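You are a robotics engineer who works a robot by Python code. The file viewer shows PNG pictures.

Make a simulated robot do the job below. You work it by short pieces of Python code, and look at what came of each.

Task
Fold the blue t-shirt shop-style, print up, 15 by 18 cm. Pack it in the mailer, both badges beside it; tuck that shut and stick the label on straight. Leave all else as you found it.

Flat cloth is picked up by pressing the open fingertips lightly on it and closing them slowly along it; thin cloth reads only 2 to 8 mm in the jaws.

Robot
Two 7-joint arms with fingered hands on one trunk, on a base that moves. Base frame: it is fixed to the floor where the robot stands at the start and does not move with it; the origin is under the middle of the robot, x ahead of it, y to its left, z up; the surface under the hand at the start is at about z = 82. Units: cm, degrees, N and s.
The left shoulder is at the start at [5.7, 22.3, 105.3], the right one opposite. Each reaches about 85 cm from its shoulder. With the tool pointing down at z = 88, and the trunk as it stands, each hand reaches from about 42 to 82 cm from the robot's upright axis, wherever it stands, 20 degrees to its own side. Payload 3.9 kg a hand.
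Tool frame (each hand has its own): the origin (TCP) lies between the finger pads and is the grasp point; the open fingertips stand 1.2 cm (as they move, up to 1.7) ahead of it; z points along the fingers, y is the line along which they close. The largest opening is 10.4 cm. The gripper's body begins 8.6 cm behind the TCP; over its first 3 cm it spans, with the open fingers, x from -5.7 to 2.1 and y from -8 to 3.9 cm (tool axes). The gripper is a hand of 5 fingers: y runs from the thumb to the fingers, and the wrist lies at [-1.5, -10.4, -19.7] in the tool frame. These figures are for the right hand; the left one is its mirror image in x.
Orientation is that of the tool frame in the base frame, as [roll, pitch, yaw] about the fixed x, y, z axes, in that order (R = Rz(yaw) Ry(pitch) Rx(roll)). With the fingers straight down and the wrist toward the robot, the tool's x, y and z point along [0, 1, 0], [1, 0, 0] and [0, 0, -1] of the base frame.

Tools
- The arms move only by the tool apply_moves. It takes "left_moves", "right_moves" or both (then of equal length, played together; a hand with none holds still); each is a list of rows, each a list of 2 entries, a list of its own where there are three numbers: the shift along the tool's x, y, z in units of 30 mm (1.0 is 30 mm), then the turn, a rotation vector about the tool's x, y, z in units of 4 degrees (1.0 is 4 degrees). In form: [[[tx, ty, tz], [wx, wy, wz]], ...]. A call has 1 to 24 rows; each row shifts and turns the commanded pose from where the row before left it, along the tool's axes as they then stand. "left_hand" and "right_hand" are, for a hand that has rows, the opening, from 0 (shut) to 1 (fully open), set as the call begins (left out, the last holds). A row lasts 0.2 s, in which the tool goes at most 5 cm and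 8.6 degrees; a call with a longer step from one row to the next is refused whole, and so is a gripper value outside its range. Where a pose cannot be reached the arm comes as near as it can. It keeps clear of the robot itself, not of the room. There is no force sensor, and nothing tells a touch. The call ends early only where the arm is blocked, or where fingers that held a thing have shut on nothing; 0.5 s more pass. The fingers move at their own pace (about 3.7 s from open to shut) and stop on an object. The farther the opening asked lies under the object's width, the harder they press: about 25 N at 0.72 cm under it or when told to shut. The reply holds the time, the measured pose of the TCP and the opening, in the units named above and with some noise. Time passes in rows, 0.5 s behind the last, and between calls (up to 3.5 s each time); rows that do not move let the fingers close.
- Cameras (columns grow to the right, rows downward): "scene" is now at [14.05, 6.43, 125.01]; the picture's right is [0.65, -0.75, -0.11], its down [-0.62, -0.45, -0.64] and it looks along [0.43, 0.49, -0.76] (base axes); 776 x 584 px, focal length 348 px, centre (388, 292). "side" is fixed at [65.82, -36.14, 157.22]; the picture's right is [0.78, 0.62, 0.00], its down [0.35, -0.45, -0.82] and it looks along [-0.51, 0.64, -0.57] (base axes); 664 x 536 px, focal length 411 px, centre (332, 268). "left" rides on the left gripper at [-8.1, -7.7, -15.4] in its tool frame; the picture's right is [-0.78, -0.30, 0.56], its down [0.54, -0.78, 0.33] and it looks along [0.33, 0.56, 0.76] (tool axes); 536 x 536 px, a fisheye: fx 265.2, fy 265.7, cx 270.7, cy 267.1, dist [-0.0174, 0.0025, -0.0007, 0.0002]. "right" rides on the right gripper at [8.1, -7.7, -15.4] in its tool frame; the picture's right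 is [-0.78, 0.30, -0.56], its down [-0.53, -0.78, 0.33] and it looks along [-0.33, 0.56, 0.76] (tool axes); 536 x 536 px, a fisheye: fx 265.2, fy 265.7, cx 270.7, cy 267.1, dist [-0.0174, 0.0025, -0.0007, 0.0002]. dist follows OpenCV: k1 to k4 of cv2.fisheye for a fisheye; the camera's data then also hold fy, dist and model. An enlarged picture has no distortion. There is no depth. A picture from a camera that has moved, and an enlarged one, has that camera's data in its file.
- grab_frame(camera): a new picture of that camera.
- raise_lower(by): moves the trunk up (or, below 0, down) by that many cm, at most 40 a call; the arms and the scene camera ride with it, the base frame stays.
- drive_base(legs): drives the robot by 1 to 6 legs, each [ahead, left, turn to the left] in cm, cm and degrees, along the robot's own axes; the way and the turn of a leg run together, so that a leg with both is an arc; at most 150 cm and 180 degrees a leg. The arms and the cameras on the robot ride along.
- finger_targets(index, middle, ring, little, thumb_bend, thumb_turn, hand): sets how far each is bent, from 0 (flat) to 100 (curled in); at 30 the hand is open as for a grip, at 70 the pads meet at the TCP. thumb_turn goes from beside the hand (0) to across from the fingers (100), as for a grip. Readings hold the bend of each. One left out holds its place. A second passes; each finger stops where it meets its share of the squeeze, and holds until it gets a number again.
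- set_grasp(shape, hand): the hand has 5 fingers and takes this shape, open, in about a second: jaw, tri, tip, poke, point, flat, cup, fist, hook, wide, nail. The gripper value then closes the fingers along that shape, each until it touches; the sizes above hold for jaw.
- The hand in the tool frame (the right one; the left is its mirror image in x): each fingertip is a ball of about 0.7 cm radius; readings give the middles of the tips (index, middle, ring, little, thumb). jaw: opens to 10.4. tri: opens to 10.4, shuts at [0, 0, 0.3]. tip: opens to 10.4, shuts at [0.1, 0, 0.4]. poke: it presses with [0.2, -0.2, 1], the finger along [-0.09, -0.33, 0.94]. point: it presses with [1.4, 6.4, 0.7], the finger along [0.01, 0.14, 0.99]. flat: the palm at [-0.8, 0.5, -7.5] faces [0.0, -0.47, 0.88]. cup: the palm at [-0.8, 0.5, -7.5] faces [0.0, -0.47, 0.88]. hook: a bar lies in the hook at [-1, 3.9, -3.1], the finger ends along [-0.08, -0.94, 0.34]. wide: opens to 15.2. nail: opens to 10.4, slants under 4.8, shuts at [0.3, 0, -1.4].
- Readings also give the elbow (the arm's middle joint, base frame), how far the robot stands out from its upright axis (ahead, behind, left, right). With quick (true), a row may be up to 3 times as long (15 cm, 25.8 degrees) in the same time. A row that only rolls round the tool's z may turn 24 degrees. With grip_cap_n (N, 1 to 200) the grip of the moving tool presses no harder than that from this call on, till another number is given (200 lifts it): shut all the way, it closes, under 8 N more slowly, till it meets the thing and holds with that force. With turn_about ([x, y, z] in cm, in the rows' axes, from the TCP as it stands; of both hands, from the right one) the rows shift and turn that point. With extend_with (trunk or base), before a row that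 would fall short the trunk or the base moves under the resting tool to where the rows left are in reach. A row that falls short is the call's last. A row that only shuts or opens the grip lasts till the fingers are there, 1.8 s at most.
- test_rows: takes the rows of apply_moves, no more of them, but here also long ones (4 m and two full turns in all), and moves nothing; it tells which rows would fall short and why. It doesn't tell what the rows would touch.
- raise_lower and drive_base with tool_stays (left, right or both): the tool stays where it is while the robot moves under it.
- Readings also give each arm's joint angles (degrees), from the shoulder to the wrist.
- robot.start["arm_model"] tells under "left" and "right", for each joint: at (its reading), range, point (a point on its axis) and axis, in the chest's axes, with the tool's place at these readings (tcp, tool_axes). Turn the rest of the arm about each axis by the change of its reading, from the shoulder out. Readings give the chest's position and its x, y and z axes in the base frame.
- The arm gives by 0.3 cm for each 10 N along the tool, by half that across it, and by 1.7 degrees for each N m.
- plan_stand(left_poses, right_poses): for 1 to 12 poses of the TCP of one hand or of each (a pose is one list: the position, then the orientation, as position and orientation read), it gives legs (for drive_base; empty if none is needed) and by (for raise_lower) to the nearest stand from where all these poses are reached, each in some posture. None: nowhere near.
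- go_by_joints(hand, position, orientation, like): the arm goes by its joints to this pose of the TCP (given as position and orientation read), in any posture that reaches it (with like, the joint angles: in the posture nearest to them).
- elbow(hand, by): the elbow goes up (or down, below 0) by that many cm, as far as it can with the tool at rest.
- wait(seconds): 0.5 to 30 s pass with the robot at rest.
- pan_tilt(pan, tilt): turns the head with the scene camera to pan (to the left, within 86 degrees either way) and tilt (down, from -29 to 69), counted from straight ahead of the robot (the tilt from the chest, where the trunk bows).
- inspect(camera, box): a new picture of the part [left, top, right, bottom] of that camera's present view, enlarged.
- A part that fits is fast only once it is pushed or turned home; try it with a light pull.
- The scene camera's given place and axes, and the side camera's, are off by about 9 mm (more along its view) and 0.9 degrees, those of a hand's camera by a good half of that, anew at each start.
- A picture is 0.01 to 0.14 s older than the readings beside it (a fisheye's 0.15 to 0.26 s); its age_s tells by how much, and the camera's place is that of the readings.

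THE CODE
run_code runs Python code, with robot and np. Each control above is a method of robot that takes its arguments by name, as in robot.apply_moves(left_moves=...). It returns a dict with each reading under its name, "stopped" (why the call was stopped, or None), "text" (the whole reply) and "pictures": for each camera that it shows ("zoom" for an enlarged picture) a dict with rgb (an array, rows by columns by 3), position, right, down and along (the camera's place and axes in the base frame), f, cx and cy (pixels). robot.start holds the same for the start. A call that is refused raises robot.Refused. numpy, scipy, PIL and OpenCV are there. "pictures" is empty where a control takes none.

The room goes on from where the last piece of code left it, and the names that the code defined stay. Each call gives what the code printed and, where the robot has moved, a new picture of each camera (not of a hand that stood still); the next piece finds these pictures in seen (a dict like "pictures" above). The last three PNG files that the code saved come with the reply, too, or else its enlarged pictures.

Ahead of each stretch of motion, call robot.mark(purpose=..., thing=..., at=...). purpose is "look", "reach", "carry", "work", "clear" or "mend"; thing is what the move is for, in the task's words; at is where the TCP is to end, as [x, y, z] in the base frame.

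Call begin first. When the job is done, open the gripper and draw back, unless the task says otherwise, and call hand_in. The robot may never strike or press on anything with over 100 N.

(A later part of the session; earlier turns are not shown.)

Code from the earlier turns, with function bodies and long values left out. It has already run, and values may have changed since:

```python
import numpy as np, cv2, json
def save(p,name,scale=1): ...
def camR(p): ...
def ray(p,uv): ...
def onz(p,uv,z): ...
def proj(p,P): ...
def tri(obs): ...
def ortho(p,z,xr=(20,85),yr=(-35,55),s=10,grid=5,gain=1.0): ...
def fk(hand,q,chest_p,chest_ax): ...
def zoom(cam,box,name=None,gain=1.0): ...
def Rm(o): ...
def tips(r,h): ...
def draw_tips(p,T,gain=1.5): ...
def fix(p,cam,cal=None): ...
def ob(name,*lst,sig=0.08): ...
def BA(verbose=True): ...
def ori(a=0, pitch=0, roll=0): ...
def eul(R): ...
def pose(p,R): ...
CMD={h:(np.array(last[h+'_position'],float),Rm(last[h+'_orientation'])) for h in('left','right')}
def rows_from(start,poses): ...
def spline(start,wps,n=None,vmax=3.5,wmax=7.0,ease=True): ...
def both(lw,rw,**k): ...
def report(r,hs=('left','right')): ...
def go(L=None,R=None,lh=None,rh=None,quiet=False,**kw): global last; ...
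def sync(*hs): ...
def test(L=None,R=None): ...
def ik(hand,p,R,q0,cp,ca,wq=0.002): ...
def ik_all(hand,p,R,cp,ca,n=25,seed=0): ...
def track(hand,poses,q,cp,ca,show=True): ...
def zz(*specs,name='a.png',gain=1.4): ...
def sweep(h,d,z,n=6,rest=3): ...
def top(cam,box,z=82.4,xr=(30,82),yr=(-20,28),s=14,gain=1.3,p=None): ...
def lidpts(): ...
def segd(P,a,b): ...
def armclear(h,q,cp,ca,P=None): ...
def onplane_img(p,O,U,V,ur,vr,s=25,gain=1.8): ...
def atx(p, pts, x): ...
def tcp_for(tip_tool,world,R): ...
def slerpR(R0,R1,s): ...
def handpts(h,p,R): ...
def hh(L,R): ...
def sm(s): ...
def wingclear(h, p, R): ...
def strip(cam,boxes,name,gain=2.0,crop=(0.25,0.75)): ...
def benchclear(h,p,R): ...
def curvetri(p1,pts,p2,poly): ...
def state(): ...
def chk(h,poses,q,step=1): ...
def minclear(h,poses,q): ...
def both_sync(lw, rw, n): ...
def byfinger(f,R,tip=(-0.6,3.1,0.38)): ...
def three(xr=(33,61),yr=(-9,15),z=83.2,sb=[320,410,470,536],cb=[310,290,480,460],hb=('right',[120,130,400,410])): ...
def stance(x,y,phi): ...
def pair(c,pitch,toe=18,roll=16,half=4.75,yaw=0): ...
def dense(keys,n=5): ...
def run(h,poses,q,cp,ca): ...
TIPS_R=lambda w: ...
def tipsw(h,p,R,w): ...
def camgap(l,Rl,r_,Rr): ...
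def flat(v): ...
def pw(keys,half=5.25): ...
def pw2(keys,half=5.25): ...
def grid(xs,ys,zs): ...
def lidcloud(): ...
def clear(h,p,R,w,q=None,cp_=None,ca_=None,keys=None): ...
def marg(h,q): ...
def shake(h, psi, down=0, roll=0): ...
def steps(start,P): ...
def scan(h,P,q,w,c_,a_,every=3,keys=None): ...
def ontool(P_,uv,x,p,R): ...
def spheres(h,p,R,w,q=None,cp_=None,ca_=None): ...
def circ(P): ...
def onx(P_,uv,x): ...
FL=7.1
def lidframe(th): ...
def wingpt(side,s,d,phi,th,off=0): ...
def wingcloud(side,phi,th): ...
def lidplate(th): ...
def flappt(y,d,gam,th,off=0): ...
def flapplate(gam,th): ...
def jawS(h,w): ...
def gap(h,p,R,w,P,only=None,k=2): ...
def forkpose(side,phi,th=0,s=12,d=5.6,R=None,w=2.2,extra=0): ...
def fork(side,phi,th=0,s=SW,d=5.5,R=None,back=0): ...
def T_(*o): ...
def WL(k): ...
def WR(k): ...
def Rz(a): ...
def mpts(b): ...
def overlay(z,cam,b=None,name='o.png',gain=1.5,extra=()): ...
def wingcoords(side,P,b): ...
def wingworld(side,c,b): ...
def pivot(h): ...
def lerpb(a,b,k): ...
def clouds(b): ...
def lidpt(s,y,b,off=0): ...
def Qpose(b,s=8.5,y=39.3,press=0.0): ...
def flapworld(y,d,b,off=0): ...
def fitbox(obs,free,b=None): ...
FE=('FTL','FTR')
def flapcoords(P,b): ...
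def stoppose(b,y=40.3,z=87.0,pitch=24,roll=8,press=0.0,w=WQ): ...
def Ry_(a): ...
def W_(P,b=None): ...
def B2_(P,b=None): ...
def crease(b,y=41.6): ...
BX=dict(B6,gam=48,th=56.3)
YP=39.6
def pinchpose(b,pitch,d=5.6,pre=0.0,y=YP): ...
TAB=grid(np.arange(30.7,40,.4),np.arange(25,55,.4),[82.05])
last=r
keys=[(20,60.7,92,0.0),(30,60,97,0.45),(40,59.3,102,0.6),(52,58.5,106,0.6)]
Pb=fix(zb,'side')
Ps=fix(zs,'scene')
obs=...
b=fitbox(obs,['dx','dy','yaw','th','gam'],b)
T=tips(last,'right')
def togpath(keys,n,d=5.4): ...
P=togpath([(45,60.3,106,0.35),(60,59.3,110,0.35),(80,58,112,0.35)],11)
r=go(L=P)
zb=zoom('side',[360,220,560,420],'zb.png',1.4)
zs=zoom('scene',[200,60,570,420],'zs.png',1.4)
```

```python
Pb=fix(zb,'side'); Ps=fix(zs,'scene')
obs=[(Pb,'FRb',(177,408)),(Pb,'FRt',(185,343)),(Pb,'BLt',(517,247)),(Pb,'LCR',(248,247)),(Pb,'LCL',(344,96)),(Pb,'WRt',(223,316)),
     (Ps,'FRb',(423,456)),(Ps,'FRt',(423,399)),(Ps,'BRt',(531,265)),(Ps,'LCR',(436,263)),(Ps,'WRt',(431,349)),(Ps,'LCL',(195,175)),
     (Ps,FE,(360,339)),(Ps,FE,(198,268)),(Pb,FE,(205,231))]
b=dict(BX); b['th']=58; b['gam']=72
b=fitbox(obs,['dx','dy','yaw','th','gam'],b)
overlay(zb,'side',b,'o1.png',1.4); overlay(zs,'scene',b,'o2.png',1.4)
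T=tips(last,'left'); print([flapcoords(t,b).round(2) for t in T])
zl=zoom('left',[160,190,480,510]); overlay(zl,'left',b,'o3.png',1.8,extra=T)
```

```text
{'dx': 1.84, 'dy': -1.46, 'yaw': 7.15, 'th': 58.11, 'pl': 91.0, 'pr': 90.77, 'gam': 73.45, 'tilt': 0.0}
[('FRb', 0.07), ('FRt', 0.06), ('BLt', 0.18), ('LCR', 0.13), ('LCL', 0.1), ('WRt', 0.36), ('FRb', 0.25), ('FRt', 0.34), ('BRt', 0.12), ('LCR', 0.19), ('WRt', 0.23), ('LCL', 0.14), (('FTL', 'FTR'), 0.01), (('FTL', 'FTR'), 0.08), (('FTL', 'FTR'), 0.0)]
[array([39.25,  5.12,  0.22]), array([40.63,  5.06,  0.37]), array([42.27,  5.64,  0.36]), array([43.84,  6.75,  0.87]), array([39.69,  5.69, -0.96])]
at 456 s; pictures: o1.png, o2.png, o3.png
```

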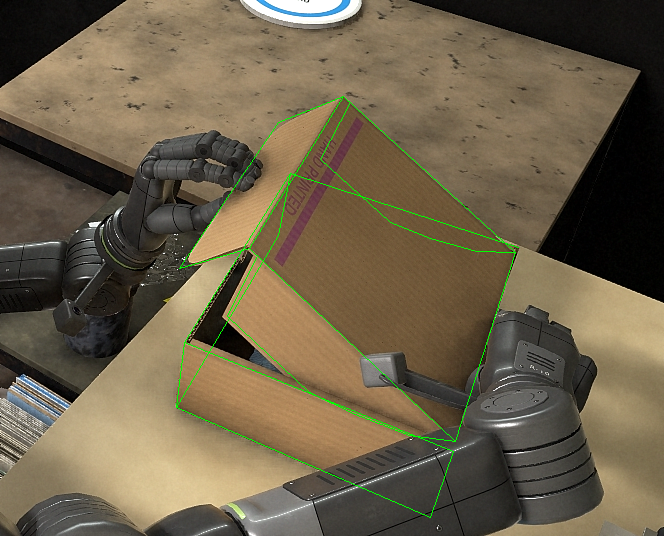

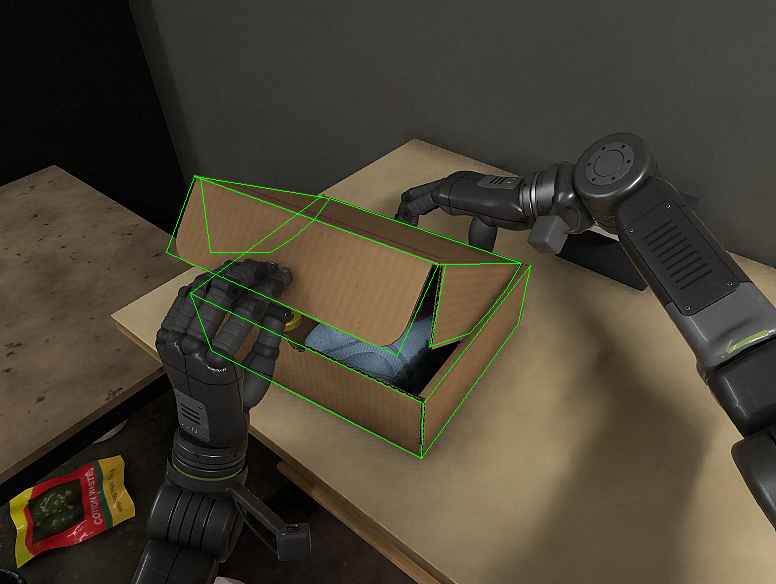

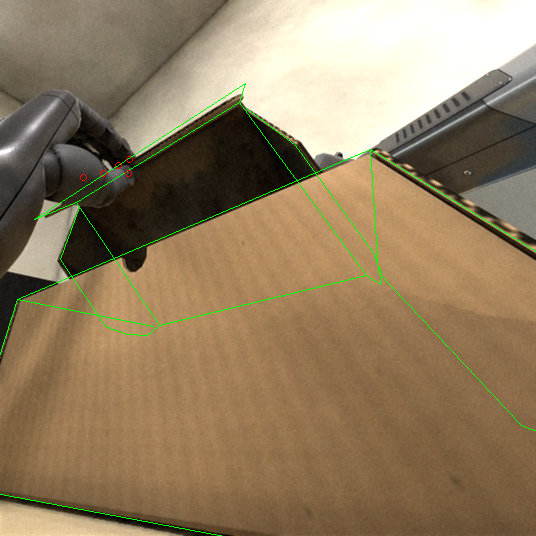

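```python
BX.update(b); BX['gam']=76; BX['th']=57.8
T=tips(last,'left'); print([flapcoords(t,BX).round(2) for t in T])
cp,ca,qL,qR=state()
TIP=np.array([0.3,0.7,0.4])   # mean of index and middle tips, left hand, shut
def pushpose(th,gam,pit,d0=5.1,rho0=27,y=YP+0.3,off=0.7,b=None):
    bb=dict(b or BX,th=th,gam=gam); R=ori(bb['yaw'],pit,0); d=d0-0.7*np.radians(th+gam-pit-rho0)
    return flapworld(y,d,bb,off)-R@TIP,R,bb,d
isT=lambda n:n.startswith('th'); isF=lambda n:not n.startswith('th')
q=qL
for th,gam,pit in [(57.5,76,112),(57,84,113),(57,90,103),(58,97,92),(60,104,81),(62,110,72),(66,110,70),(70,107,70),(74,104,68),(77,102,68)]:
    p,R,bb,d=pushpose(th,gam,pit); o=ik('left',p,R,q,cp,ca); q=o[0]; C=clouds(bb)
    e=B2_(flapworld(40,FL,bb),bb)
    print(th,gam,pit,'d',round(d,1),p.round(1),'edge',e[[0,2]].round(1),marg('left',q),round(o[1],2))
    print('    T-box',gap('left',p,R,5.5,C['box'],isT,1),'T-flap',gap('left',p,R,5.5,C['flap'],isT,1),'F-box',gap('left',p,R,0.1,C['box'],isF,1),'F-flap',gap('left',p,R,0.1,C['flap'],isF,3),gap('left',p,R,0.3,TAB,k=1))
```

```text
[array([39.25,  5.22,  0.39]), array([40.63,  5.15,  0.54]), array([42.27,  5.73,  0.55]), array([43.84,  6.83,  1.1 ]), array([39.69,  5.83, -0.76])]
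57.5 76 112 d 5.2 [36.1 36.7 97.5] edge [33.3 96.5] 31 0.0
    T-box [('th10', 1.8)] T-flap [('th01', 2.1)] F-box [('palm', 6.1)] F-flap [('mi00', -0.1), ('ix00', -0.1), ('ri00', 0.0)] [('carp', 3.0)]
57 84 113 d 5.1 [36.7 36.8 97.2] edge [34.1 96. ] 30 0.0
    T-box [('th11', 1.2)] T-flap [('th01', 1.9)] F-box [('palm', 5.4)] F-flap [('mi00', -0.1), ('ix00', -0.1), ('ri00', 0.1)] [('carp', 2.1)]
57 90 103 d 4.9 [37.1 36.8 97. ] edge [34.7 95.6] 34 0.0
    T-box [('th10', 1.4)] T-flap [('th01', 1.4)] F-box [('palm', 6.2)] F-flap [('mi00', -0.1), ('ix00', -0.1), ('ri00', 0.2)] [('carp', 4.4)]
58 97 92 d 4.7 [37.4 36.9 96.6] edge [35.4 94.8] 26 0.0
    T-box [('th10', 1.3)] T-flap [('th00', 0.8)] F-box [('li00', 6.3)] F-flap [('mi00', -0.1), ('ix00', -0.1), ('ri00', 0.2)] [('carp', 6.8)]
60 104 81 d 4.4 [37.6 36.9 95.9] edge [36.  93.8] 20 0.0
    T-box [('th02', 1.2)] T-flap [('th00', 0.6)] F-box [('ix00', 5.7)] F-flap [('mi00', -0.1), ('ix00', -0.1), ('ri00', 0.3)] [('carp', 9.0)]
62 110 72 d 4.2 [37.7 36.9 95.4] edge [36.7 92.9] 16 0.0
    T-box [('th00', 0.9)] T-flap [('th00', 1.0)] F-box [('ix00', 5.1)] F-flap [('mi00', -0.1), ('ix00', -0.1), ('mi01', 0.1)] [('thenar', 10.2)]
66 110 70 d 4.1 [37.4 36.9 94.1] edge [36.5 91.6] 16 0.0
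    T-box [('th00', -0.3)] T-flap [('th00', 1.3)] F-box [('ix00', 3.7)] F-flap [('mi00', -0.2), ('ix00', -0.1), ('mi01', 0.0)] [('th22', 9.2)]
70 107 70 d 4.1 [36.9 36.8 92.7] edge [36.1 90.2] 17 0.0
    T-box [('th00', -0.2)] T-flap [('th00', 1.3)] F-box [('ix00', 2.3)] F-flap [('mi00', -0.2), ('ix00', -0.1), ('mi01', -0.0)] [('th10', 7.9)]
74 104 68 d 4.1 [36.5 36.8 91.4] edge [35.8 88.8] 16 0.0
    T-box [('th00', 0.3)] T-flap [('th00', 1.5)] F-box [('ix00', 0.9)] F-flap [('mi00', -0.2), ('ix00', -0.1), ('mi01', -0.0)] [('th10', 6.7)]
77 102 68 d 4.1 [36.3 36.8 90.3] edge [35.6 87.8] 17 0.0
    T-box [('th00', 0.5)] T-flap [('th00', 1.5)] F-box [('mi00', -0.2)] F-flap [('mi00', -0.2), ('ix00', -0.1), ('mi01', -0.1)] [('th10', 5.6)]
at 456 s; pictures: none, as the robot has not moved
```

```python
def pushpose(th,gam,pit,d0=5.1,rho0=27,y=YP+0.3,off=0.7,b=None):
    bb=dict(b or BX,th=th,gam=gam); R=ori(bb['yaw'],pit,0); rho=th+gam-pit; d=d0-0.7*np.radians(min(rho,116)-rho0)
    ex=max(0,-(1.4*np.cos(np.radians(rho))+0.75*np.sin(np.radians(rho))-0.08))
    return flapworld(y,d,bb,off+ex)-R@TIP,R,bb,d
q=qL
for th,gam,pit in [(57,84,113),(57,90,102),(57.5,96,90),(58.5,102,78),(60,107,66),(62,109,60),(64,109,59),(66,108,58),(68,107,58),(70,106,58),(74,103,58),(76,102,58)]:
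    p,R,bb,d=pushpose(th,gam,pit); o=ik('left',p,R,q,cp,ca); q=o[0]; C=clouds(bb)
    e=B2_(flapworld(40,FL,bb),bb)
    print(th,gam,pit,'d',round(d,1),p.round(1),'edge',e[[0,2]].round(1),marg('left',q),round(o[1],2),q.round())
    print('    T-box',[gap('left',p,R,w,C['box'],isT,1) for w in (5,6,7)],'T-flap',gap('left',p,R,6,C['flap'],isT,1),'F-box',gap('left',p,R,0.1,C['box'],isF,1),'F-flap',gap('left',p,R,0.1,C['flap'],isF,3))
```

```text
57 84 113 d 5.1 [36.7 36.8 97.2] edge [34.1 96. ] 30 0.0 [ 15.   7.  -8. 103.  -4.  45.  25.]
    T-box [[('th11', 1.3)], [('th11', 1.1)], [('th11', 0.8)]] T-flap [('th01', 2.1)] F-box [('palm', 5.4)] F-flap [('mi00', -0.1), ('ix00', -0.1), ('ri00', 0.1)]
57 90 102 d 4.9 [37.  36.8 97.1] edge [34.7 95.6] 33 0.0 [ 13.  12.  -9. 111.  -5.  29.  27.]
    T-box [[('th10', 1.6)], [('th10', 1.2)], [('th10', 0.9)]] T-flap [('th01', 1.5)] F-box [('palm', 6.3)] F-flap [('mi00', -0.1), ('ix00', -0.1), ('ri00', 0.2)]
57.5 96 90 d 4.7 [37.3 36.9 96.8] edge [35.3 95. ] 25 0.0 [ 13.  20. -11. 119.  -4.  12.  30.]
    T-box [[('th10', 1.8)], [('th10', 1.5)], [('th02', 1.2)]] T-flap [('th00', 1.0)] F-box [('ri00', 6.6)] F-flap [('mi00', -0.1), ('ix00', -0.1), ('ri00', 0.2)]
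58.5 102 78 d 4.4 [37.6 36.9 96.5] edge [35.9 94.4] 18 0.0 [ 16.  29. -14. 126.  -0.  -6.  33.]
    T-box [[('th02', 2.1)], [('th01', 1.7)], [('th00', 1.2)]] T-flap [('th00', 0.8)] F-box [('mi00', 6.2)] F-flap [('mi00', -0.1), ('ix00', -0.1), ('ri00', 0.3)]
60 107 66 d 4.2 [37.7 36.9 96.2] edge [36.4 93.7] 13 0.0 [ 22.  37. -18. 131.   8. -24.  34.]
    T-box [[('th00', 2.0)], [('th00', 1.6)], [('th00', 1.2)]] T-flap [('th00', 1.2)] F-box [('ix00', 5.8)] F-flap [('mi00', -0.1), ('ix00', -0.1), ('mi01', 0.1)]
62 109 60 d 4.1 [37.6 36.9 95.6] edge [36.5 92.9] 12 0.0 [ 26.  41. -20. 132.  12. -31.  35.]
    T-box [[('th00', 1.7)], [('th00', 1.3)], [('th00', 1.0)]] T-flap [('th00', 1.7)] F-box [('ix00', 5.2)] F-flap [('mi00', -0.2), ('ix00', -0.1), ('mi01', -0.1)]
64 109 59 d 4.0 [37.4 36.9 95. ] edge [36.4 92.3] 12 0.0 [ 26.  42. -20. 132.  12. -31.  35.]
    T-box [[('th00', 1.1)], [('th00', 0.9)], [('th00', 0.7)]] T-flap [('th00', 1.8)] F-box [('ix00', 4.5)] F-flap [('mi00', -0.2), ('ix00', -0.1), ('mi01', -0.1)]
66 108 58 d 4.0 [37.1 36.9 94.4] edge [36.3 91.6] 11 0.0 [ 25.  42. -20. 133.  13. -32.  35.]
    T-box [[('th00', 0.8)], [('th00', 0.7)], [('th00', 0.7)]] T-flap [('th00', 2.0)] F-box [('mi00', 3.8)] F-flap [('mi10', -0.1), ('mi00', -0.1), ('mi01', -0.1)]
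68 107 58 d 4.0 [36.9 36.8 93.7] edge [36.1 90.9] 11 0.0 [ 23.  42. -20. 133.  12. -30.  35.]
    T-box [[('th00', 0.5)], [('th00', 0.6)], [('th00', 0.9)]] T-flap [('th00', 2.0)] F-box [('mi00', 3.1)] F-flap [('mi10', -0.1), ('ix10', -0.1), ('mi01', -0.1)]
70 106 58 d 4.0 [36.7 36.8 93. ] edge [36.  90.2] 12 0.0 [ 22.  42. -19. 132.  11. -29.  35.]
    T-box [[('th00', 0.6)], [('th00', 0.9)], [('th00', 1.1)]] T-flap [('th00', 2.1)] F-box [('mi00', 2.4)] F-flap [('mi10', -0.1), ('ix10', -0.1), ('mi01', -0.1)]
74 103 58 d 4.0 [36.3 36.7 91.6] edge [35.6 88.8] 12 0.0 [ 19.  42. -19. 132.  10. -27.  34.]
    T-box [[('th00', 1.0)], [('th00', 1.3)], [('th00', 1.5)]] T-flap [('th00', 2.2)] F-box [('mi00', 1.0)] F-flap [('mi10', -0.1), ('ix10', -0.1), ('mi01', -0.1)]
76 102 58 d 4.0 [36.1 36.7 90.8] edge [35.6 88.1] 12 0.0 [ 17.  41. -19. 132.   9. -25.  34.]
    T-box [[('th00', 1.2)], [('th00', 1.4)], [('th00', 1.7)]] T-flap [('th00', 2.3)] F-box [('mi00', 0.3)] F-flap [('mi10', -0.1), ('ix10', -0.1), ('mi01', -0.1)]
at 456 s; pictures: none, as the robot has not moved
```

```python
p0,_=pinchpose(dict(BX,th=57.8,gam=76),112,d=5.4); off=CMD['left'][0]-p0; print(off)
P=[]
for k in (1/3,2/3,1):
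    p,R=pinchpose(dict(BX,th=57.8-0.6*k,gam=76+9*k),112+2*k,d=5.4); P.append((p+off,R))
robot.mark(purpose='work',thing='mailer front flap',at=[round(float(v),1) for v in P[-1][0]])
r=go(L=P)
r=robot.finger_targets(thumb_bend=45,hand='left'); last=r; report(r)
zb=zoom('side',[360,220,560,420],'zb.png',1.4)
zs=zoom('scene',[200,60,570,420],'zs.png',1.4)
```

```text
[ 0.51672948  0.03774041 -0.44718676]
t 456.9 stopped: None
  left [36.78 36.82 97.01] err [-0.62 -0.04  0.39] [ 0.6 -1.9  0.5] open 0.0 bend [70.0, 69.0, 71.0, 71.0, 70.0, 100.0] elbow [-3.8, 24.9, 73.1] q [16.8, 8.4, -10.7, 99.7, 0.7, 49.2, 19.3]
     tips [[36.85, 36.58, 97.77], [36.63, 37.96, 97.88], [36.06, 39.56, 97.56], [34.76, 40.84, 97.04], [37.2, 36.98, 96.47]]
t 458.2 stopped: None
  left [37.26 36.81 96.58] err [-0.14 -0.05 -0.04] [ 0.3 -0.5  0.2] open 3.36 bend [67.0, 67.0, 71.0, 71.0, 54.0, 100.0] elbow [-4.0, 24.9, 73.1] q [16.7, 8.7, -11.0, 99.9, 0.5, 47.8, 19.5]
     tips [[37.35, 36.52, 97.55], [37.17, 37.92, 97.57], [36.61, 39.59, 97.07], [35.26, 40.84, 96.64], [39.14, 37.58, 93.11]]
  right [59.04 39.06 85.67] err [ 0.25 -0.18  0.12] [-0.2  0.2 -0. ] open 7.2 bend [42.0, 41.0, 41.0, 41.0, 42.0, 99.0] elbow [46.1, -2.5, 95.4] q [79.9, 5.8, -42.8, 38.9, 92.0, -57.0, -50.3]
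     tips [[57.97, 42.91, 87.24], [59.73, 43.42, 87.22], [61.46, 43.56, 87.25], [63.06, 43.15, 88.43], [59.31, 35.15, 83.34]]
at 458 s; pictures: scene, left, side, zb.png, zs.png
```

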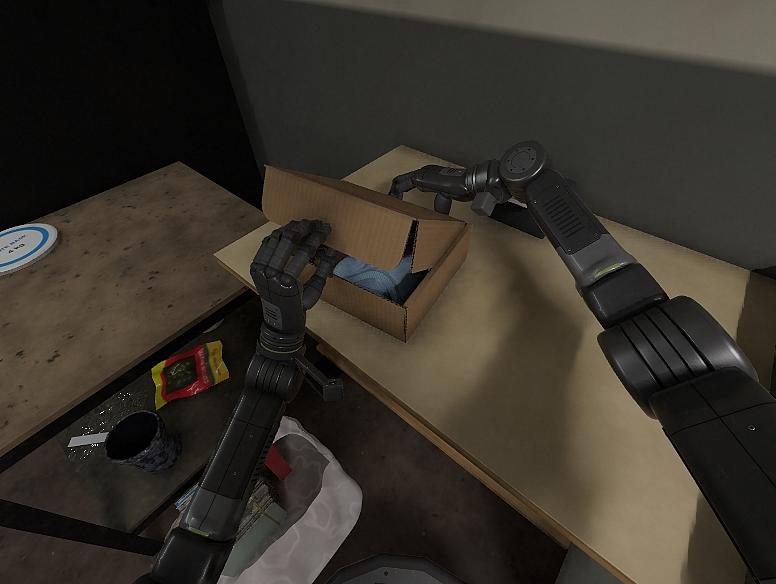

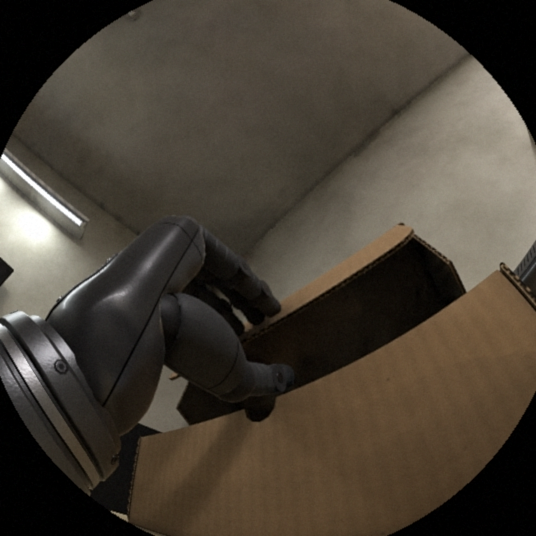

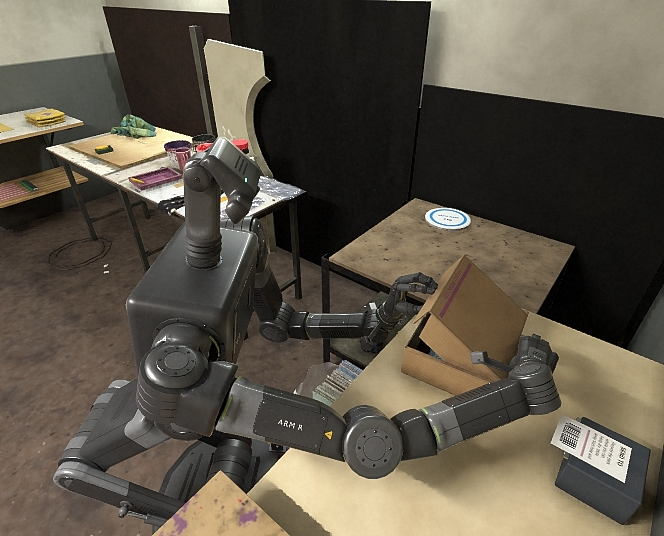

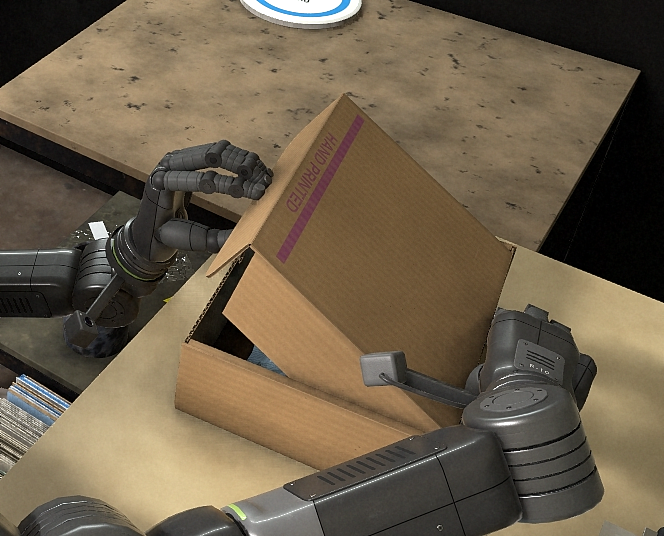

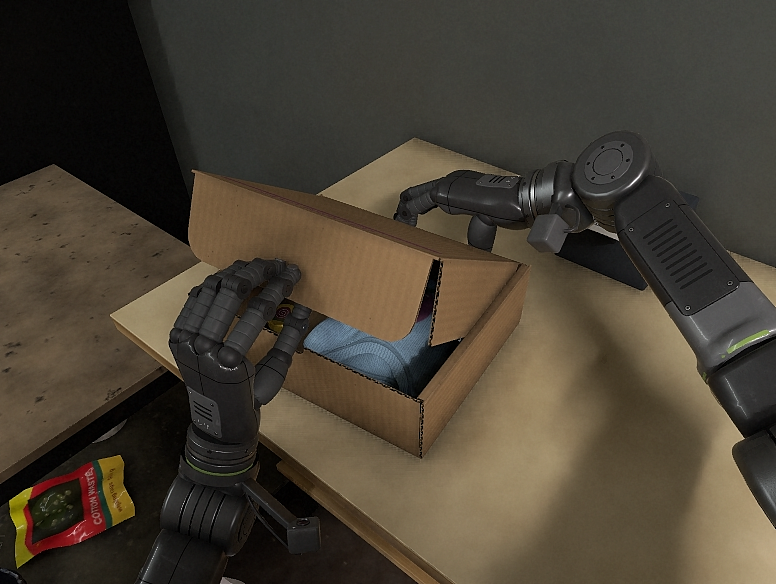

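```python
Pb=fix(zb,'side'); Ps=fix(zs,'scene')
zl=zoom('left',[160,190,480,510],'zl.png',1.8)
obs=[(Pb,'FRb',(175,407)),(Pb,'FRt',(183,342)),(Pb,'BLt',(515,246)),(Pb,'LCR',(249,244)),(Pb,'LCL',(344,93)),(Pb,'WRt',(223,314)),
     (Ps,'FRb',(421,458)),(Ps,'FRt',(421,401)),(Ps,'BRt',(530,265)),(Ps,'LCR',(436,258)),(Ps,'WRt',(431,346)),(Ps,'LCL',(193,170)),
     (Ps,FE,(370,336)),(Ps,FE,(210,265))]
b=dict(BX); b['th']=57; b['gam']=88
b=fitbox(obs,['dx','dy','yaw','th','gam'],b)
overlay(zb,'side',b,'o1.png',1.4); overlay(zs,'scene',b,'o2.png',1.4)
T=tips(last,'left'); print([flapcoords(t,b).round(2) for t in T]); print(last['left_fingertips'])
overlay(zl,'left',b,'o3.png',1.8,extra=T)
```

```text
{'dx': 1.66, 'dy': -1.48, 'yaw': 7.22, 'th': 56.98, 'pl': 91.0, 'pr': 90.77, 'gam': 89.47, 'tilt': 0.0}
[('FRb', 0.05), ('FRt', 0.04), ('BLt', 0.16), ('LCR', 0.13), ('LCL', 0.04), ('WRt', 0.34), ('FRb', 0.18), ('FRt', 0.31), ('BRt', 0.14), ('LCR', 0.21), ('WRt', 0.2), ('LCL', 0.19), (('FTL', 'FTR'), 0.04), (('FTL', 'FTR'), 0.04)]
[array([39.24,  5.01,  0.34]), array([40.66,  4.99,  0.35]), array([42.38,  5.6 ,  0.37]), array([43.79,  6.61,  1.11]), array([40.07,  7.65, -3.71])]
[[-0.3, 0.86, 0.45], [1.12, 0.87, 0.46], [2.84, 0.56, -0.06], [4.25, 0.65, -1.31], [0.51, -3.97, 0.35]]
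at 458 s; pictures: o1.png, o2.png, o3.png
```

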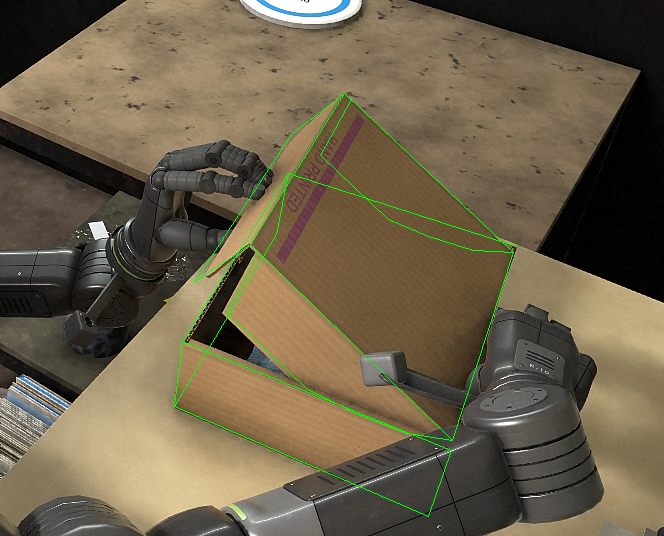

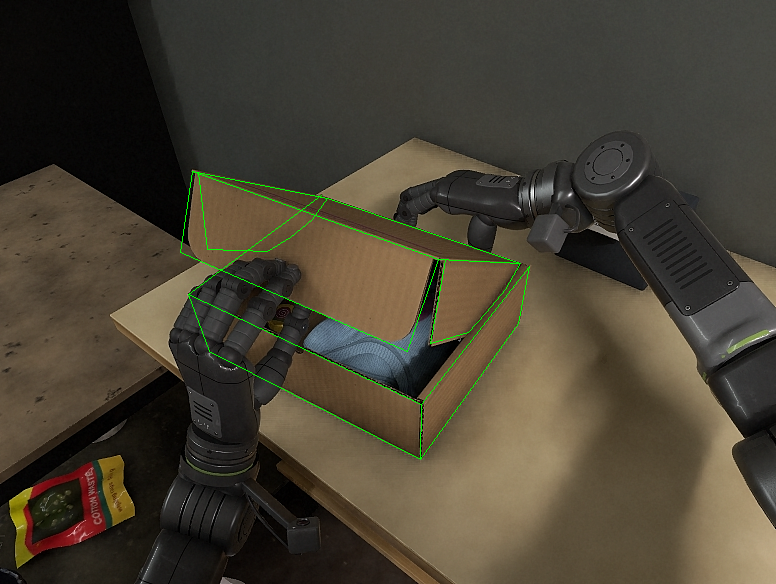

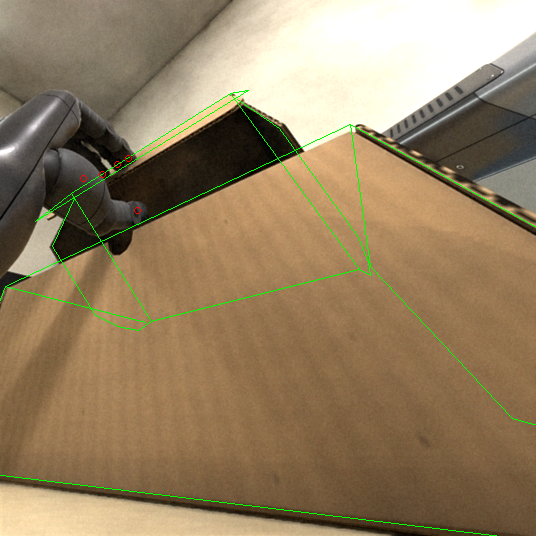

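```python
BX.update(b)
TIP=np.array([0.4,0.86,0.45])
def pp(th,gam,pit): return pushpose(th,gam,pit,d0=5.0,rho0=32.5,y=39.95,off=0.35)
p0,R_,_,_=pp(57,89.5,114); OFFS=CMD['left'][0]-p0; print(OFFS)
K=np.array([(57,89.5,114),(57,92,104),(57.5,96,91),(58.5,101,78),(60,105,66),(62,107,60),(65,106.5,58)],float)
tt=np.concatenate([[0],np.cumsum(np.maximum(np.abs(np.diff(K[:,2]))/4.5,np.abs(np.diff(K[:,0]))/1.3))]); n=int(np.ceil(tt[-1]))+1
P=[]
for t_ in np.linspace(0,tt[-1],n+1)[1:]:
    th,gam,pit=[np.interp(t_,tt,K[:,i]) for i in range(3)]; p,R,bb,d=pp(th,gam,pit); P.append((p+OFFS,R))
    C=clouds(dict(bb,gam=gam+3)); print(round(th,1),round(gam,1),round(pit),(p+OFFS).round(1),gap('left',p+OFFS,R,6.8,C['box'],isT,1),gap('left',p+OFFS,R,6.8,C['flap'],isT,1))
print(robot.test_rows(left_moves=rows_from(CMD['left'],P))['text'][:300])
```

```text
[0.15828374 0.04776312 0.03543059]
57.0 90.5 110 [37.4 36.9 96.6] [('th11', 0.1)] [('th01', 2.3)]
57.0 91.5 106 [37.5 36.9 96.6] [('th11', 0.4)] [('th01', 2.1)]
57.1 92.7 102 [37.5 36.9 96.6] [('th10', 0.5)] [('th01', 1.9)]
57.2 93.9 98 [37.5 36.9 96.6] [('th10', 0.6)] [('th01', 1.8)]
57.4 95.2 94 [37.6 36.9 96.6] [('th10', 0.7)] [('th00', 1.6)]
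57.6 96.6 90 [37.6 36.9 96.5] [('th10', 0.9)] [('th00', 1.5)]
57.9 98.1 85 [37.7 36.9 96.5] [('th02', 1.0)] [('th00', 1.3)]
58.2 99.7 81 [37.7 36.9 96.4] [('th01', 1.1)] [('th00', 1.3)]
58.6 101.2 77 [37.7 36.9 96.3] [('th01', 1.1)] [('th00', 1.2)]
59.1 102.6 73 [37.7 36.9 96.2] [('th00', 1.1)] [('th00', 1.3)]
59.6 104.0 69 [37.8 36.9 96.1] [('th00', 1.1)] [('th00', 1.4)]
60.3 105.3 65 [37.7 36.9 96. ] [('th00', 1.1)] [('th00', 1.6)]
61.5 106.5 62 [37.7 36.9 95.7] [('th00', 0.9)] [('th00', 1.8)]
62.6 106.9 60 [37.6 36.9 95.4] [('th00', 0.8)] [('th00', 1.9)]
63.8 106.7 59 [37.4 36.9 95. ] [('th00', 0.6)] [('th00', 2.0)]
65.0 106.5 58 [37.3 36.9 94.6] [('th00', 0.5)] [('th00', 2.1)]
every row is in reach
left fingertips at the last pose, as now bent (base frame): [[38.3, 36.7, 94.9], [38.2, 38.1, 95.0], [37.4, 39.7, 95.0], [36.1, 40.9, 95.8], [35.5, 37.1, 91.0]]
at 458 s; pictures: scene, side
```

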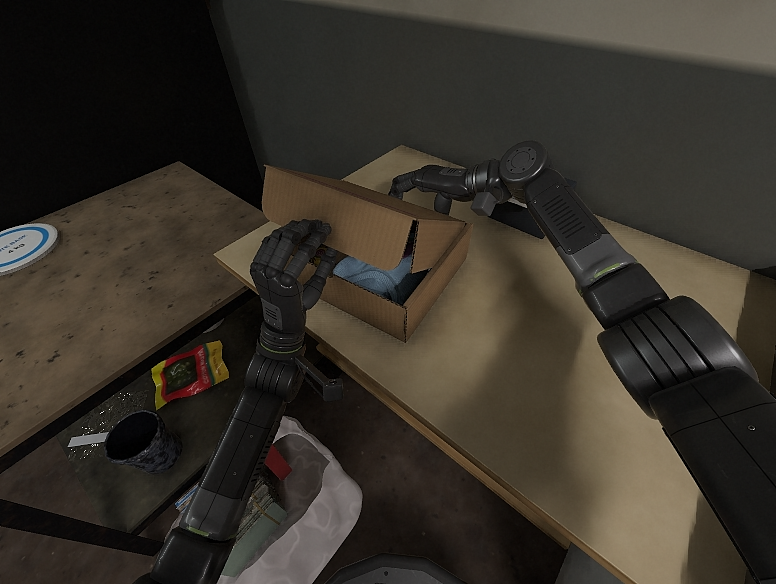

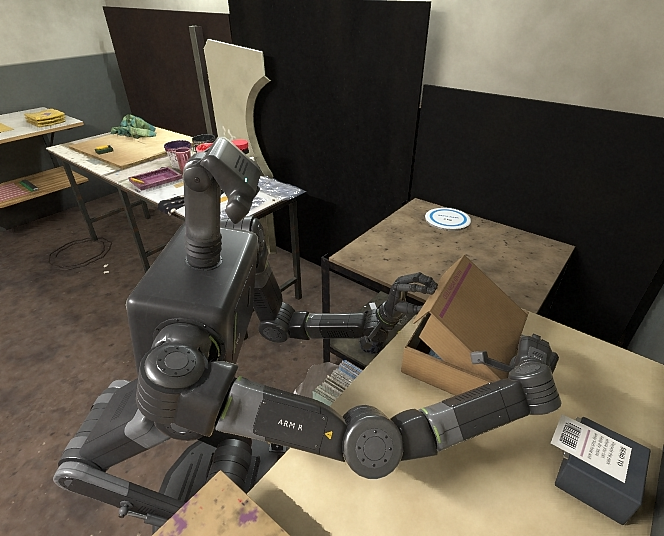

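```python
robot.mark(purpose='work',thing='mailer front flap',at=[round(float(v),1) for v in P[-1][0]])
r=go(L=P)
zb=zoom('side',[360,220,560,420],'zb.png',1.4)
zs=zoom('scene',[200,60,570,420],'zs.png',1.4)
zl=zoom('left',[160,190,480,510],'zl.png',1.8)
report(r,['right'])
```

```text
t 461.9 stopped: None
  left [37.29 36.87 94.57] err [-0.04  0.02 -0.04] [ 0.3 -0.2  0.2] open 3.21 bend [67.0, 67.0, 71.0, 71.0, 54.0, 100.0] elbow [-10.6, 38.5, 80.1] q [23.8, 37.5, -17.2, 133.0, 17.0, -33.7, 27.0]
     tips [[38.13, 36.75, 94.96], [38.03, 38.17, 95.15], [37.18, 39.7, 94.96], [35.98, 40.98, 95.83], [35.51, 37.13, 91.17]]
t 461.9 stopped: None
  right [58.94 39.1  85.69] err [ 0.15 -0.14  0.14] [0.  0.1 0.2] open 7.38 bend [41.0, 41.0, 41.0, 41.0, 42.0, 99.0] elbow [46.0, -2.5, 95.4] q [79.7, 5.8, -42.7, 38.9, 92.1, -57.0, -50.6]
     tips [[58.0, 43.09, 87.28], [59.61, 43.46, 87.26], [61.34, 43.6, 87.29], [62.95, 43.19, 88.47], [59.22, 35.2, 83.34]]
at 462 s; pictures: scene, left, side, zb.png, zs.png, zl.png
```

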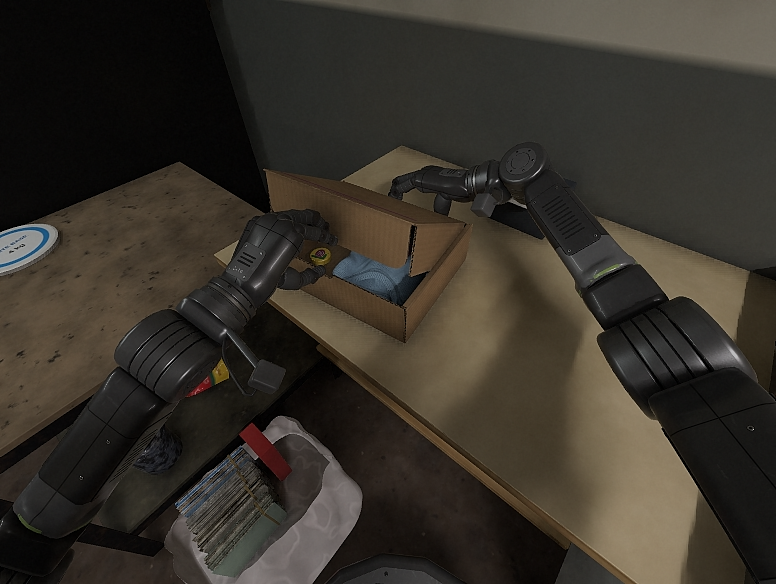

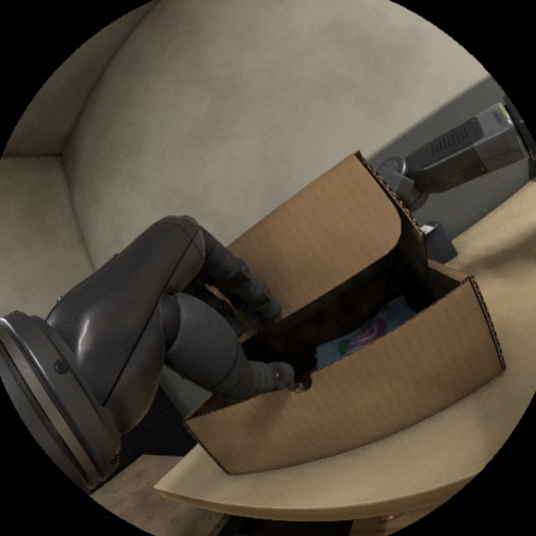

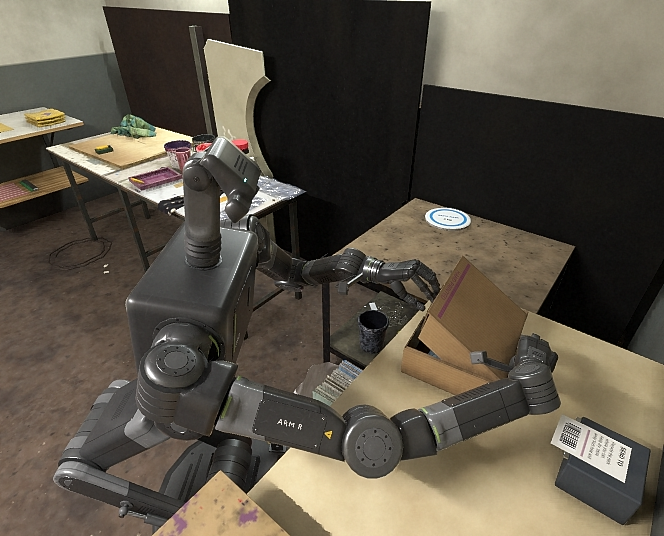

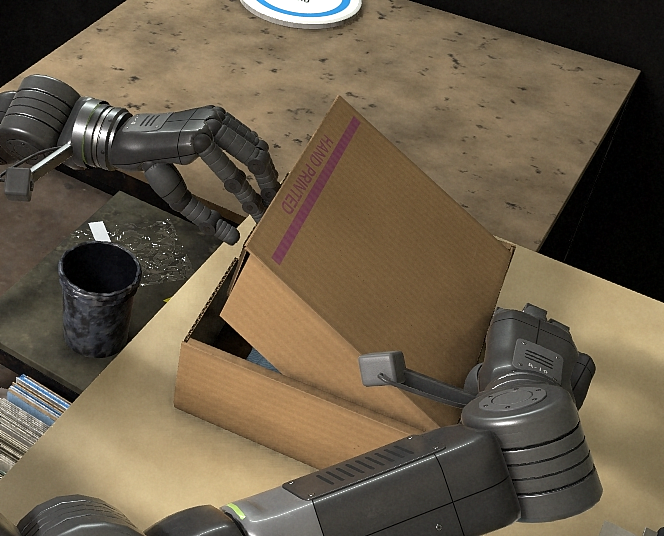

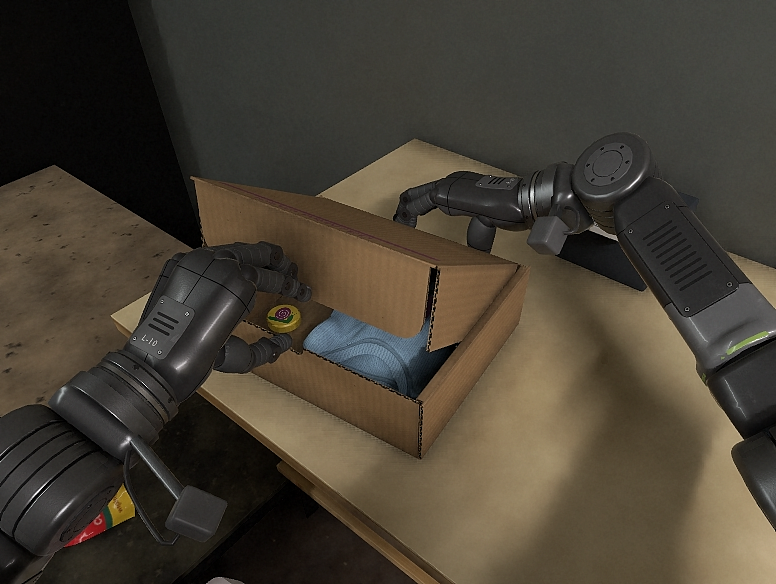

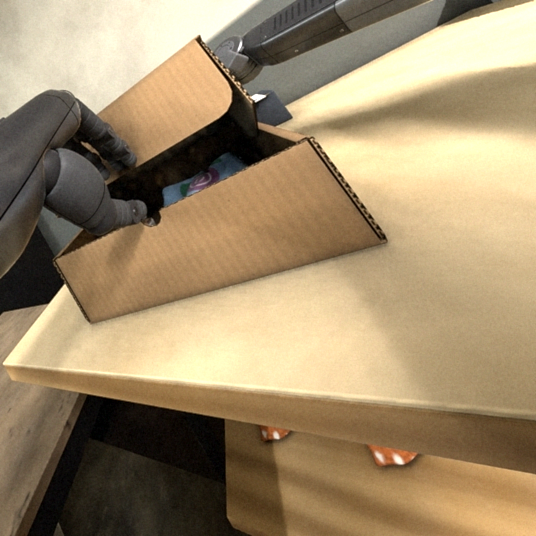

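```python
Pb=fix(zb,'side'); Ps=fix(zs,'scene'); Pl=fix(zl,'left')
obs=[(Pb,'FRb',(174,407)),(Pb,'FRt',(182,342)),(Pb,'BLt',(515,245)),(Pb,'LCR',(245,246)),(Pb,'LCL',(339,95)),(Pb,'WRt',(221,316)),
     (Ps,'FRb',(421,459)),(Ps,'FRt',(420,401)),(Ps,'BRt',(529,265)),(Ps,'LCR',(433,265)),(Ps,'WRt',(427,351)),(Ps,'LCL',(194,177)),
     (Ps,FE,(385,330)),(Ps,FE,(330,307)),(Pl,FE,(180,140)),(Pl,FE,(215,120)),(Pl,'LCR',(198,38)),(Pl,'FRt',(311,138)),(Pl,'FRb',(387,240)),(Pl,'FLb',(90,323))]
b=dict(BX); b['th']=59; b['gam']=105
b=fitbox(obs,['dx','dy','yaw','th','gam'],b)
overlay(zs,'scene',b,'o2.png',1.4)
T=tips(last,'left'); print([flapcoords(t,b).round(2) for t in T]); print(last['left_fingertips'])
print('edge',B2_(flapworld(40,FL,b),b),'tips box',B2_(T,b).round(2))
zl2=zoom('left',[190,230,370,410]); overlay(zl2,'left',b,'o3.png',2.0,extra=T); save(np.clip(zl2['rgb']*2.0,0,255).astype('uint8'),'o4.png')
```

```text
{'dx': 1.53, 'dy': -1.46, 'yaw': 7.29, 'th': 58.53, 'pl': 91.0, 'pr': 90.77, 'gam': 113.66, 'tilt': 0.0}
[('FRb', 0.08), ('FRt', 0.1), ('BLt', 0.04), ('LCR', 0.13), ('LCL', 0.13), ('WRt', 0.23), ('FRb', 0.22), ('FRt', 0.42), ('BRt', 0.25), ('LCR', 0.34), ('WRt', 0.16), ('LCL', 0.43), (('FTL', 'FTR'), 0.02), (('FTL', 'FTR'), 0.02), (('FTL', 'FTR'), 0.11), (('FTL', 'FTR'), 0.21), ('LCR', 0.34), ('FRt', 0.33), ('FRb', 0.18), ('FLb', 0.1)]
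[array([39.34,  6.29,  0.98]), array([40.77,  6.09,  0.93]), array([42.39,  6.37,  1.54]), array([43.82,  5.64,  2.68]), array([40.06, 10.39,  2.99])]
[[-0.23, 0.76, 0.49], [1.2, 0.96, 0.46], [2.82, 0.45, 0.02], [4.25, 0.65, -1.31], [0.47, -3.8, 0.32]]
edge [37.30941495 40.         94.02574669] tips box [[36.45 39.34 94.96]
 [36.52 40.77 95.15]
 [35.88 42.39 94.96]
 [34.85 43.82 95.83]
 [33.9  40.06 91.17]]
at 462 s; pictures: o2.png, o3.png, o4.png
```

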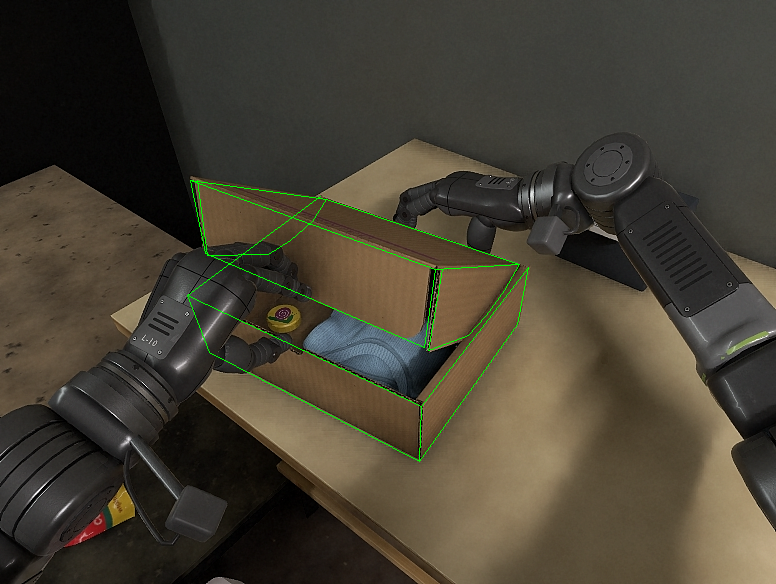

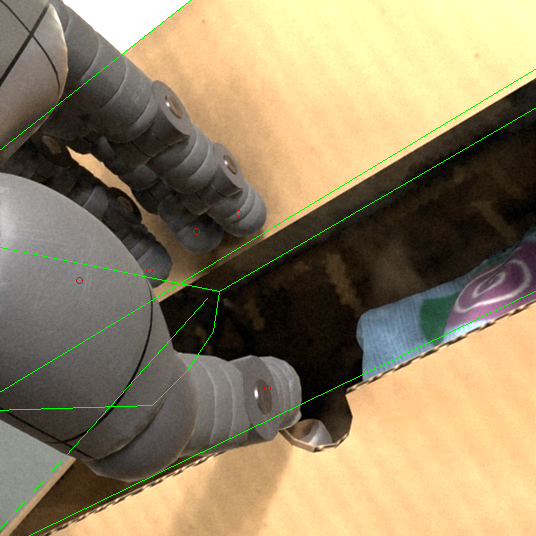

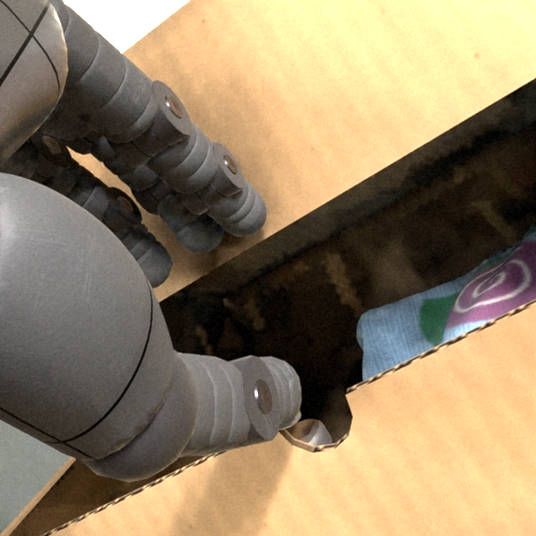

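```python
BX.update(b)
cp,ca,qL,qR=state()
YT=39.85  # box y of the TCP, so that the thumb runs into the notch
def tippose(x,z,pit,w,b=None,y=YT):
    b=b or BX; R=ori(b['yaw'],pit,0); return W_([x,y,z],b)-R@np.array([0,w/2+0.68,0.4]),R
print(B2_(CMD['left'][0],BX))
KK=np.array([(36.45,95.05,58,0.3),(35.6,95.5,58,0.8),(34.4,96.4,57,1.4),(33.2,97.8,55,2.0),(32.5,99.5,51,2.6),(32.7,101.3,46,3.2),(33.8,102.7,40,3.8),(35.4,103.5,34,4.4),(37.0,103.7,29,5.0),(38.2,103.5,26,5.5),(38.8,103.2,25,5.5)])
P=[tippose(*k) for k in KK[1:]]
q=qL
for k,(p,R) in zip(KK[1:],P):
    o=ik('left',p,R,q,cp,ca); q=o[0]
    print(k,p.round(1),marg('left',q),round(o[1],2),[ (g,gap('left',p,R,max(k[3],0.3),clouds(dict(BX,gam=g))['flap'],isF,1)[0][1],gap('left',p,R,6.0,clouds(dict(BX,gam=g))['flap'],isT,1)[0][1]) for g in (55,65,80)],gap('left',p,R,k[3],clouds(BX)['lid'],k=1))
print(robot.test_rows(left_moves=rows_from(CMD['left'],P))['text'][:300])
print(steps(CMD['left'],P))
```

```text
[35.66427072 39.55237935 94.61268031]
[35.6 95.5 58.   0.8] [36.3 37.  94.8] 10 0.0 [(55, -0.9, 3.4), (65, -0.9, 3.2), (80, -0.7, 3.2)] [('ix11', 3.6)]
[34.4 96.4 57.   1.4] [35.  36.8 95.5] 7 0.0 [(55, -0.9, 4.0), (65, -0.8, 3.8), (80, -0.7, 3.2)] [('ix10', 4.2)]
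[33.2 97.8 55.   2. ] [33.6 36.7 96.7] 4 0.0 [(55, -0.6, 4.1), (65, -0.7, 3.4), (80, 0.8, 3.3)] [('ix10', 4.7)]
[32.5 99.5 51.   2.6] [32.6 36.5 98.2] 2 0.0 [(55, 0.0, 3.3), (65, 1.0, 3.1), (80, 2.4, 3.9)] [('ix10', 5.2)]
[ 32.7 101.3  46.    3.2] [32.5 36.5 99.9] 2 0.0 [(55, 1.6, 2.6), (65, 2.4, 3.0), (80, 3.5, 4.4)] [('ix00', 5.1)]
[ 33.8 102.7  40.    3.8] [ 33.2  36.6 101.3] 5 0.0 [(55, 2.4, 2.0), (65, 3.0, 2.9), (80, 3.6, 4.6)] [('ix00', 4.3)]
[ 35.4 103.5  34.    4.4] [ 34.4  36.8 102.2] 10 0.0 [(55, 2.5, 1.6), (65, 2.8, 2.8), (80, 2.9, 4.6)] [('ix00', 3.3)]
[ 37.  103.7  29.    5. ] [ 35.7  36.9 102.5] 15 0.0 [(55, 2.1, 1.5), (65, 2.1, 2.6), (80, 2.1, 4.2)] [('ix00', 2.4)]
[ 38.2 103.5  26.    5.5] [ 36.6  37.1 102.4] 18 0.0 [(55, 1.6, 1.2), (65, 1.6, 2.2), (80, 1.6, 3.6)] [('ix00', 1.8)]
[ 38.8 103.2  25.    5.5] [ 37.1  37.1 102.1] 20 0.0 [(55, 1.4, 0.8), (65, 1.4, 1.7), (80, 1.4, 3.1)] [('ix00', 1.5)]
every row is in reach
left fingertips at the last pose, as now bent (base frame): [[38.1, 36.9, 101.9], [38.2, 38.5, 102.0], [37.3, 40.0, 102.2], [36.8, 41.3, 103.5], [33.8, 37.2, 100.1]]
(np.float64(1.8), np.float64(6.0))
at 462 s; pictures: scene, side
```

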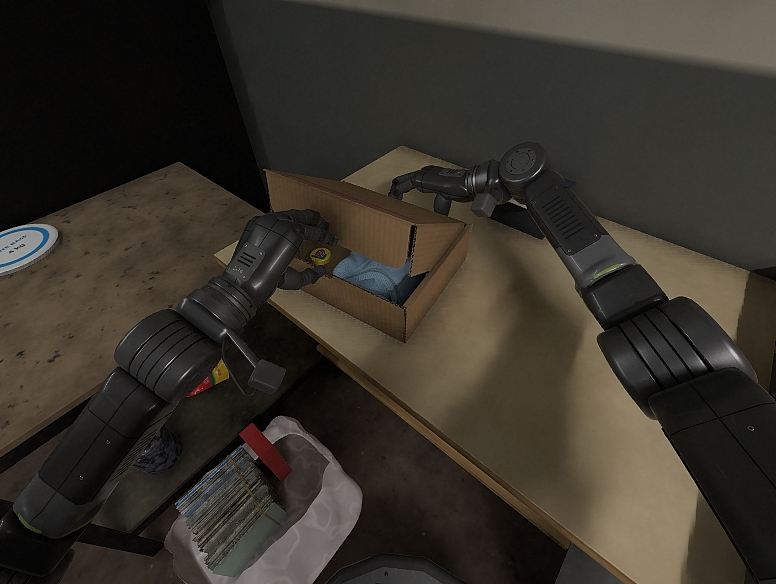

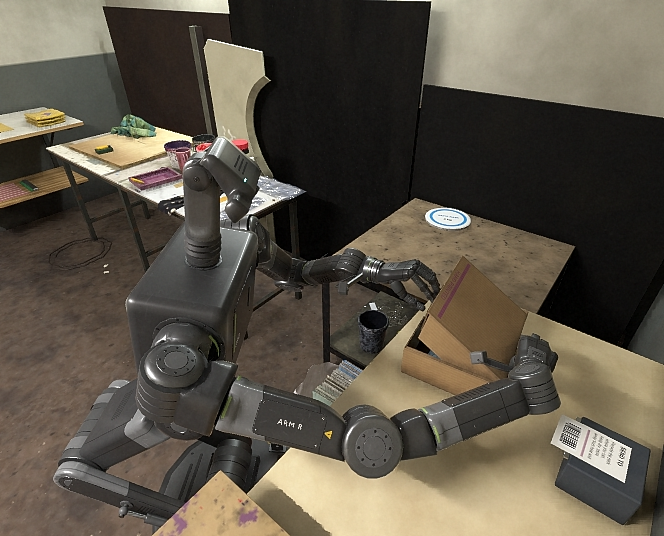

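```python
KK[3,0]=33.4; KK[4,0]=32.8; KK[5,0]=33.0
P=[tippose(*k) for k in KK[1:]]
robot.mark(purpose='reach',thing='mailer lid and front flap',at=[round(float(v),1) for v in P[-1][0]])
r=go(L=P,lh=5.5/10.4)
zb=zoom('side',[360,220,560,420],'zb.png',1.4)
zs=zoom('scene',[200,60,570,420],'zs.png',1.4)
zl=zoom('left',[160,190,480,510],'zl.png',1.8)
```

```text
t 464.2 stopped: None
  left [ 37.24  37.15 102.01] err [ 0.09  0.02 -0.1 ] [0.2 0.1 0.2] open 5.49 bend [49.0, 49.0, 49.0, 49.0, 49.0, 100.0] elbow [1.1, 47.9, 94.5] q [71.0, 40.4, -30.5, 124.3, 53.1, -83.9, 31.0]
     tips [[40.48, 36.98, 103.05], [40.35, 38.66, 103.09], [40.05, 40.22, 103.56], [39.53, 41.79, 104.62], [34.18, 36.71, 100.14]]
at 464 s; pictures: scene, left, side, zb.png, zs.png, zl.png
```

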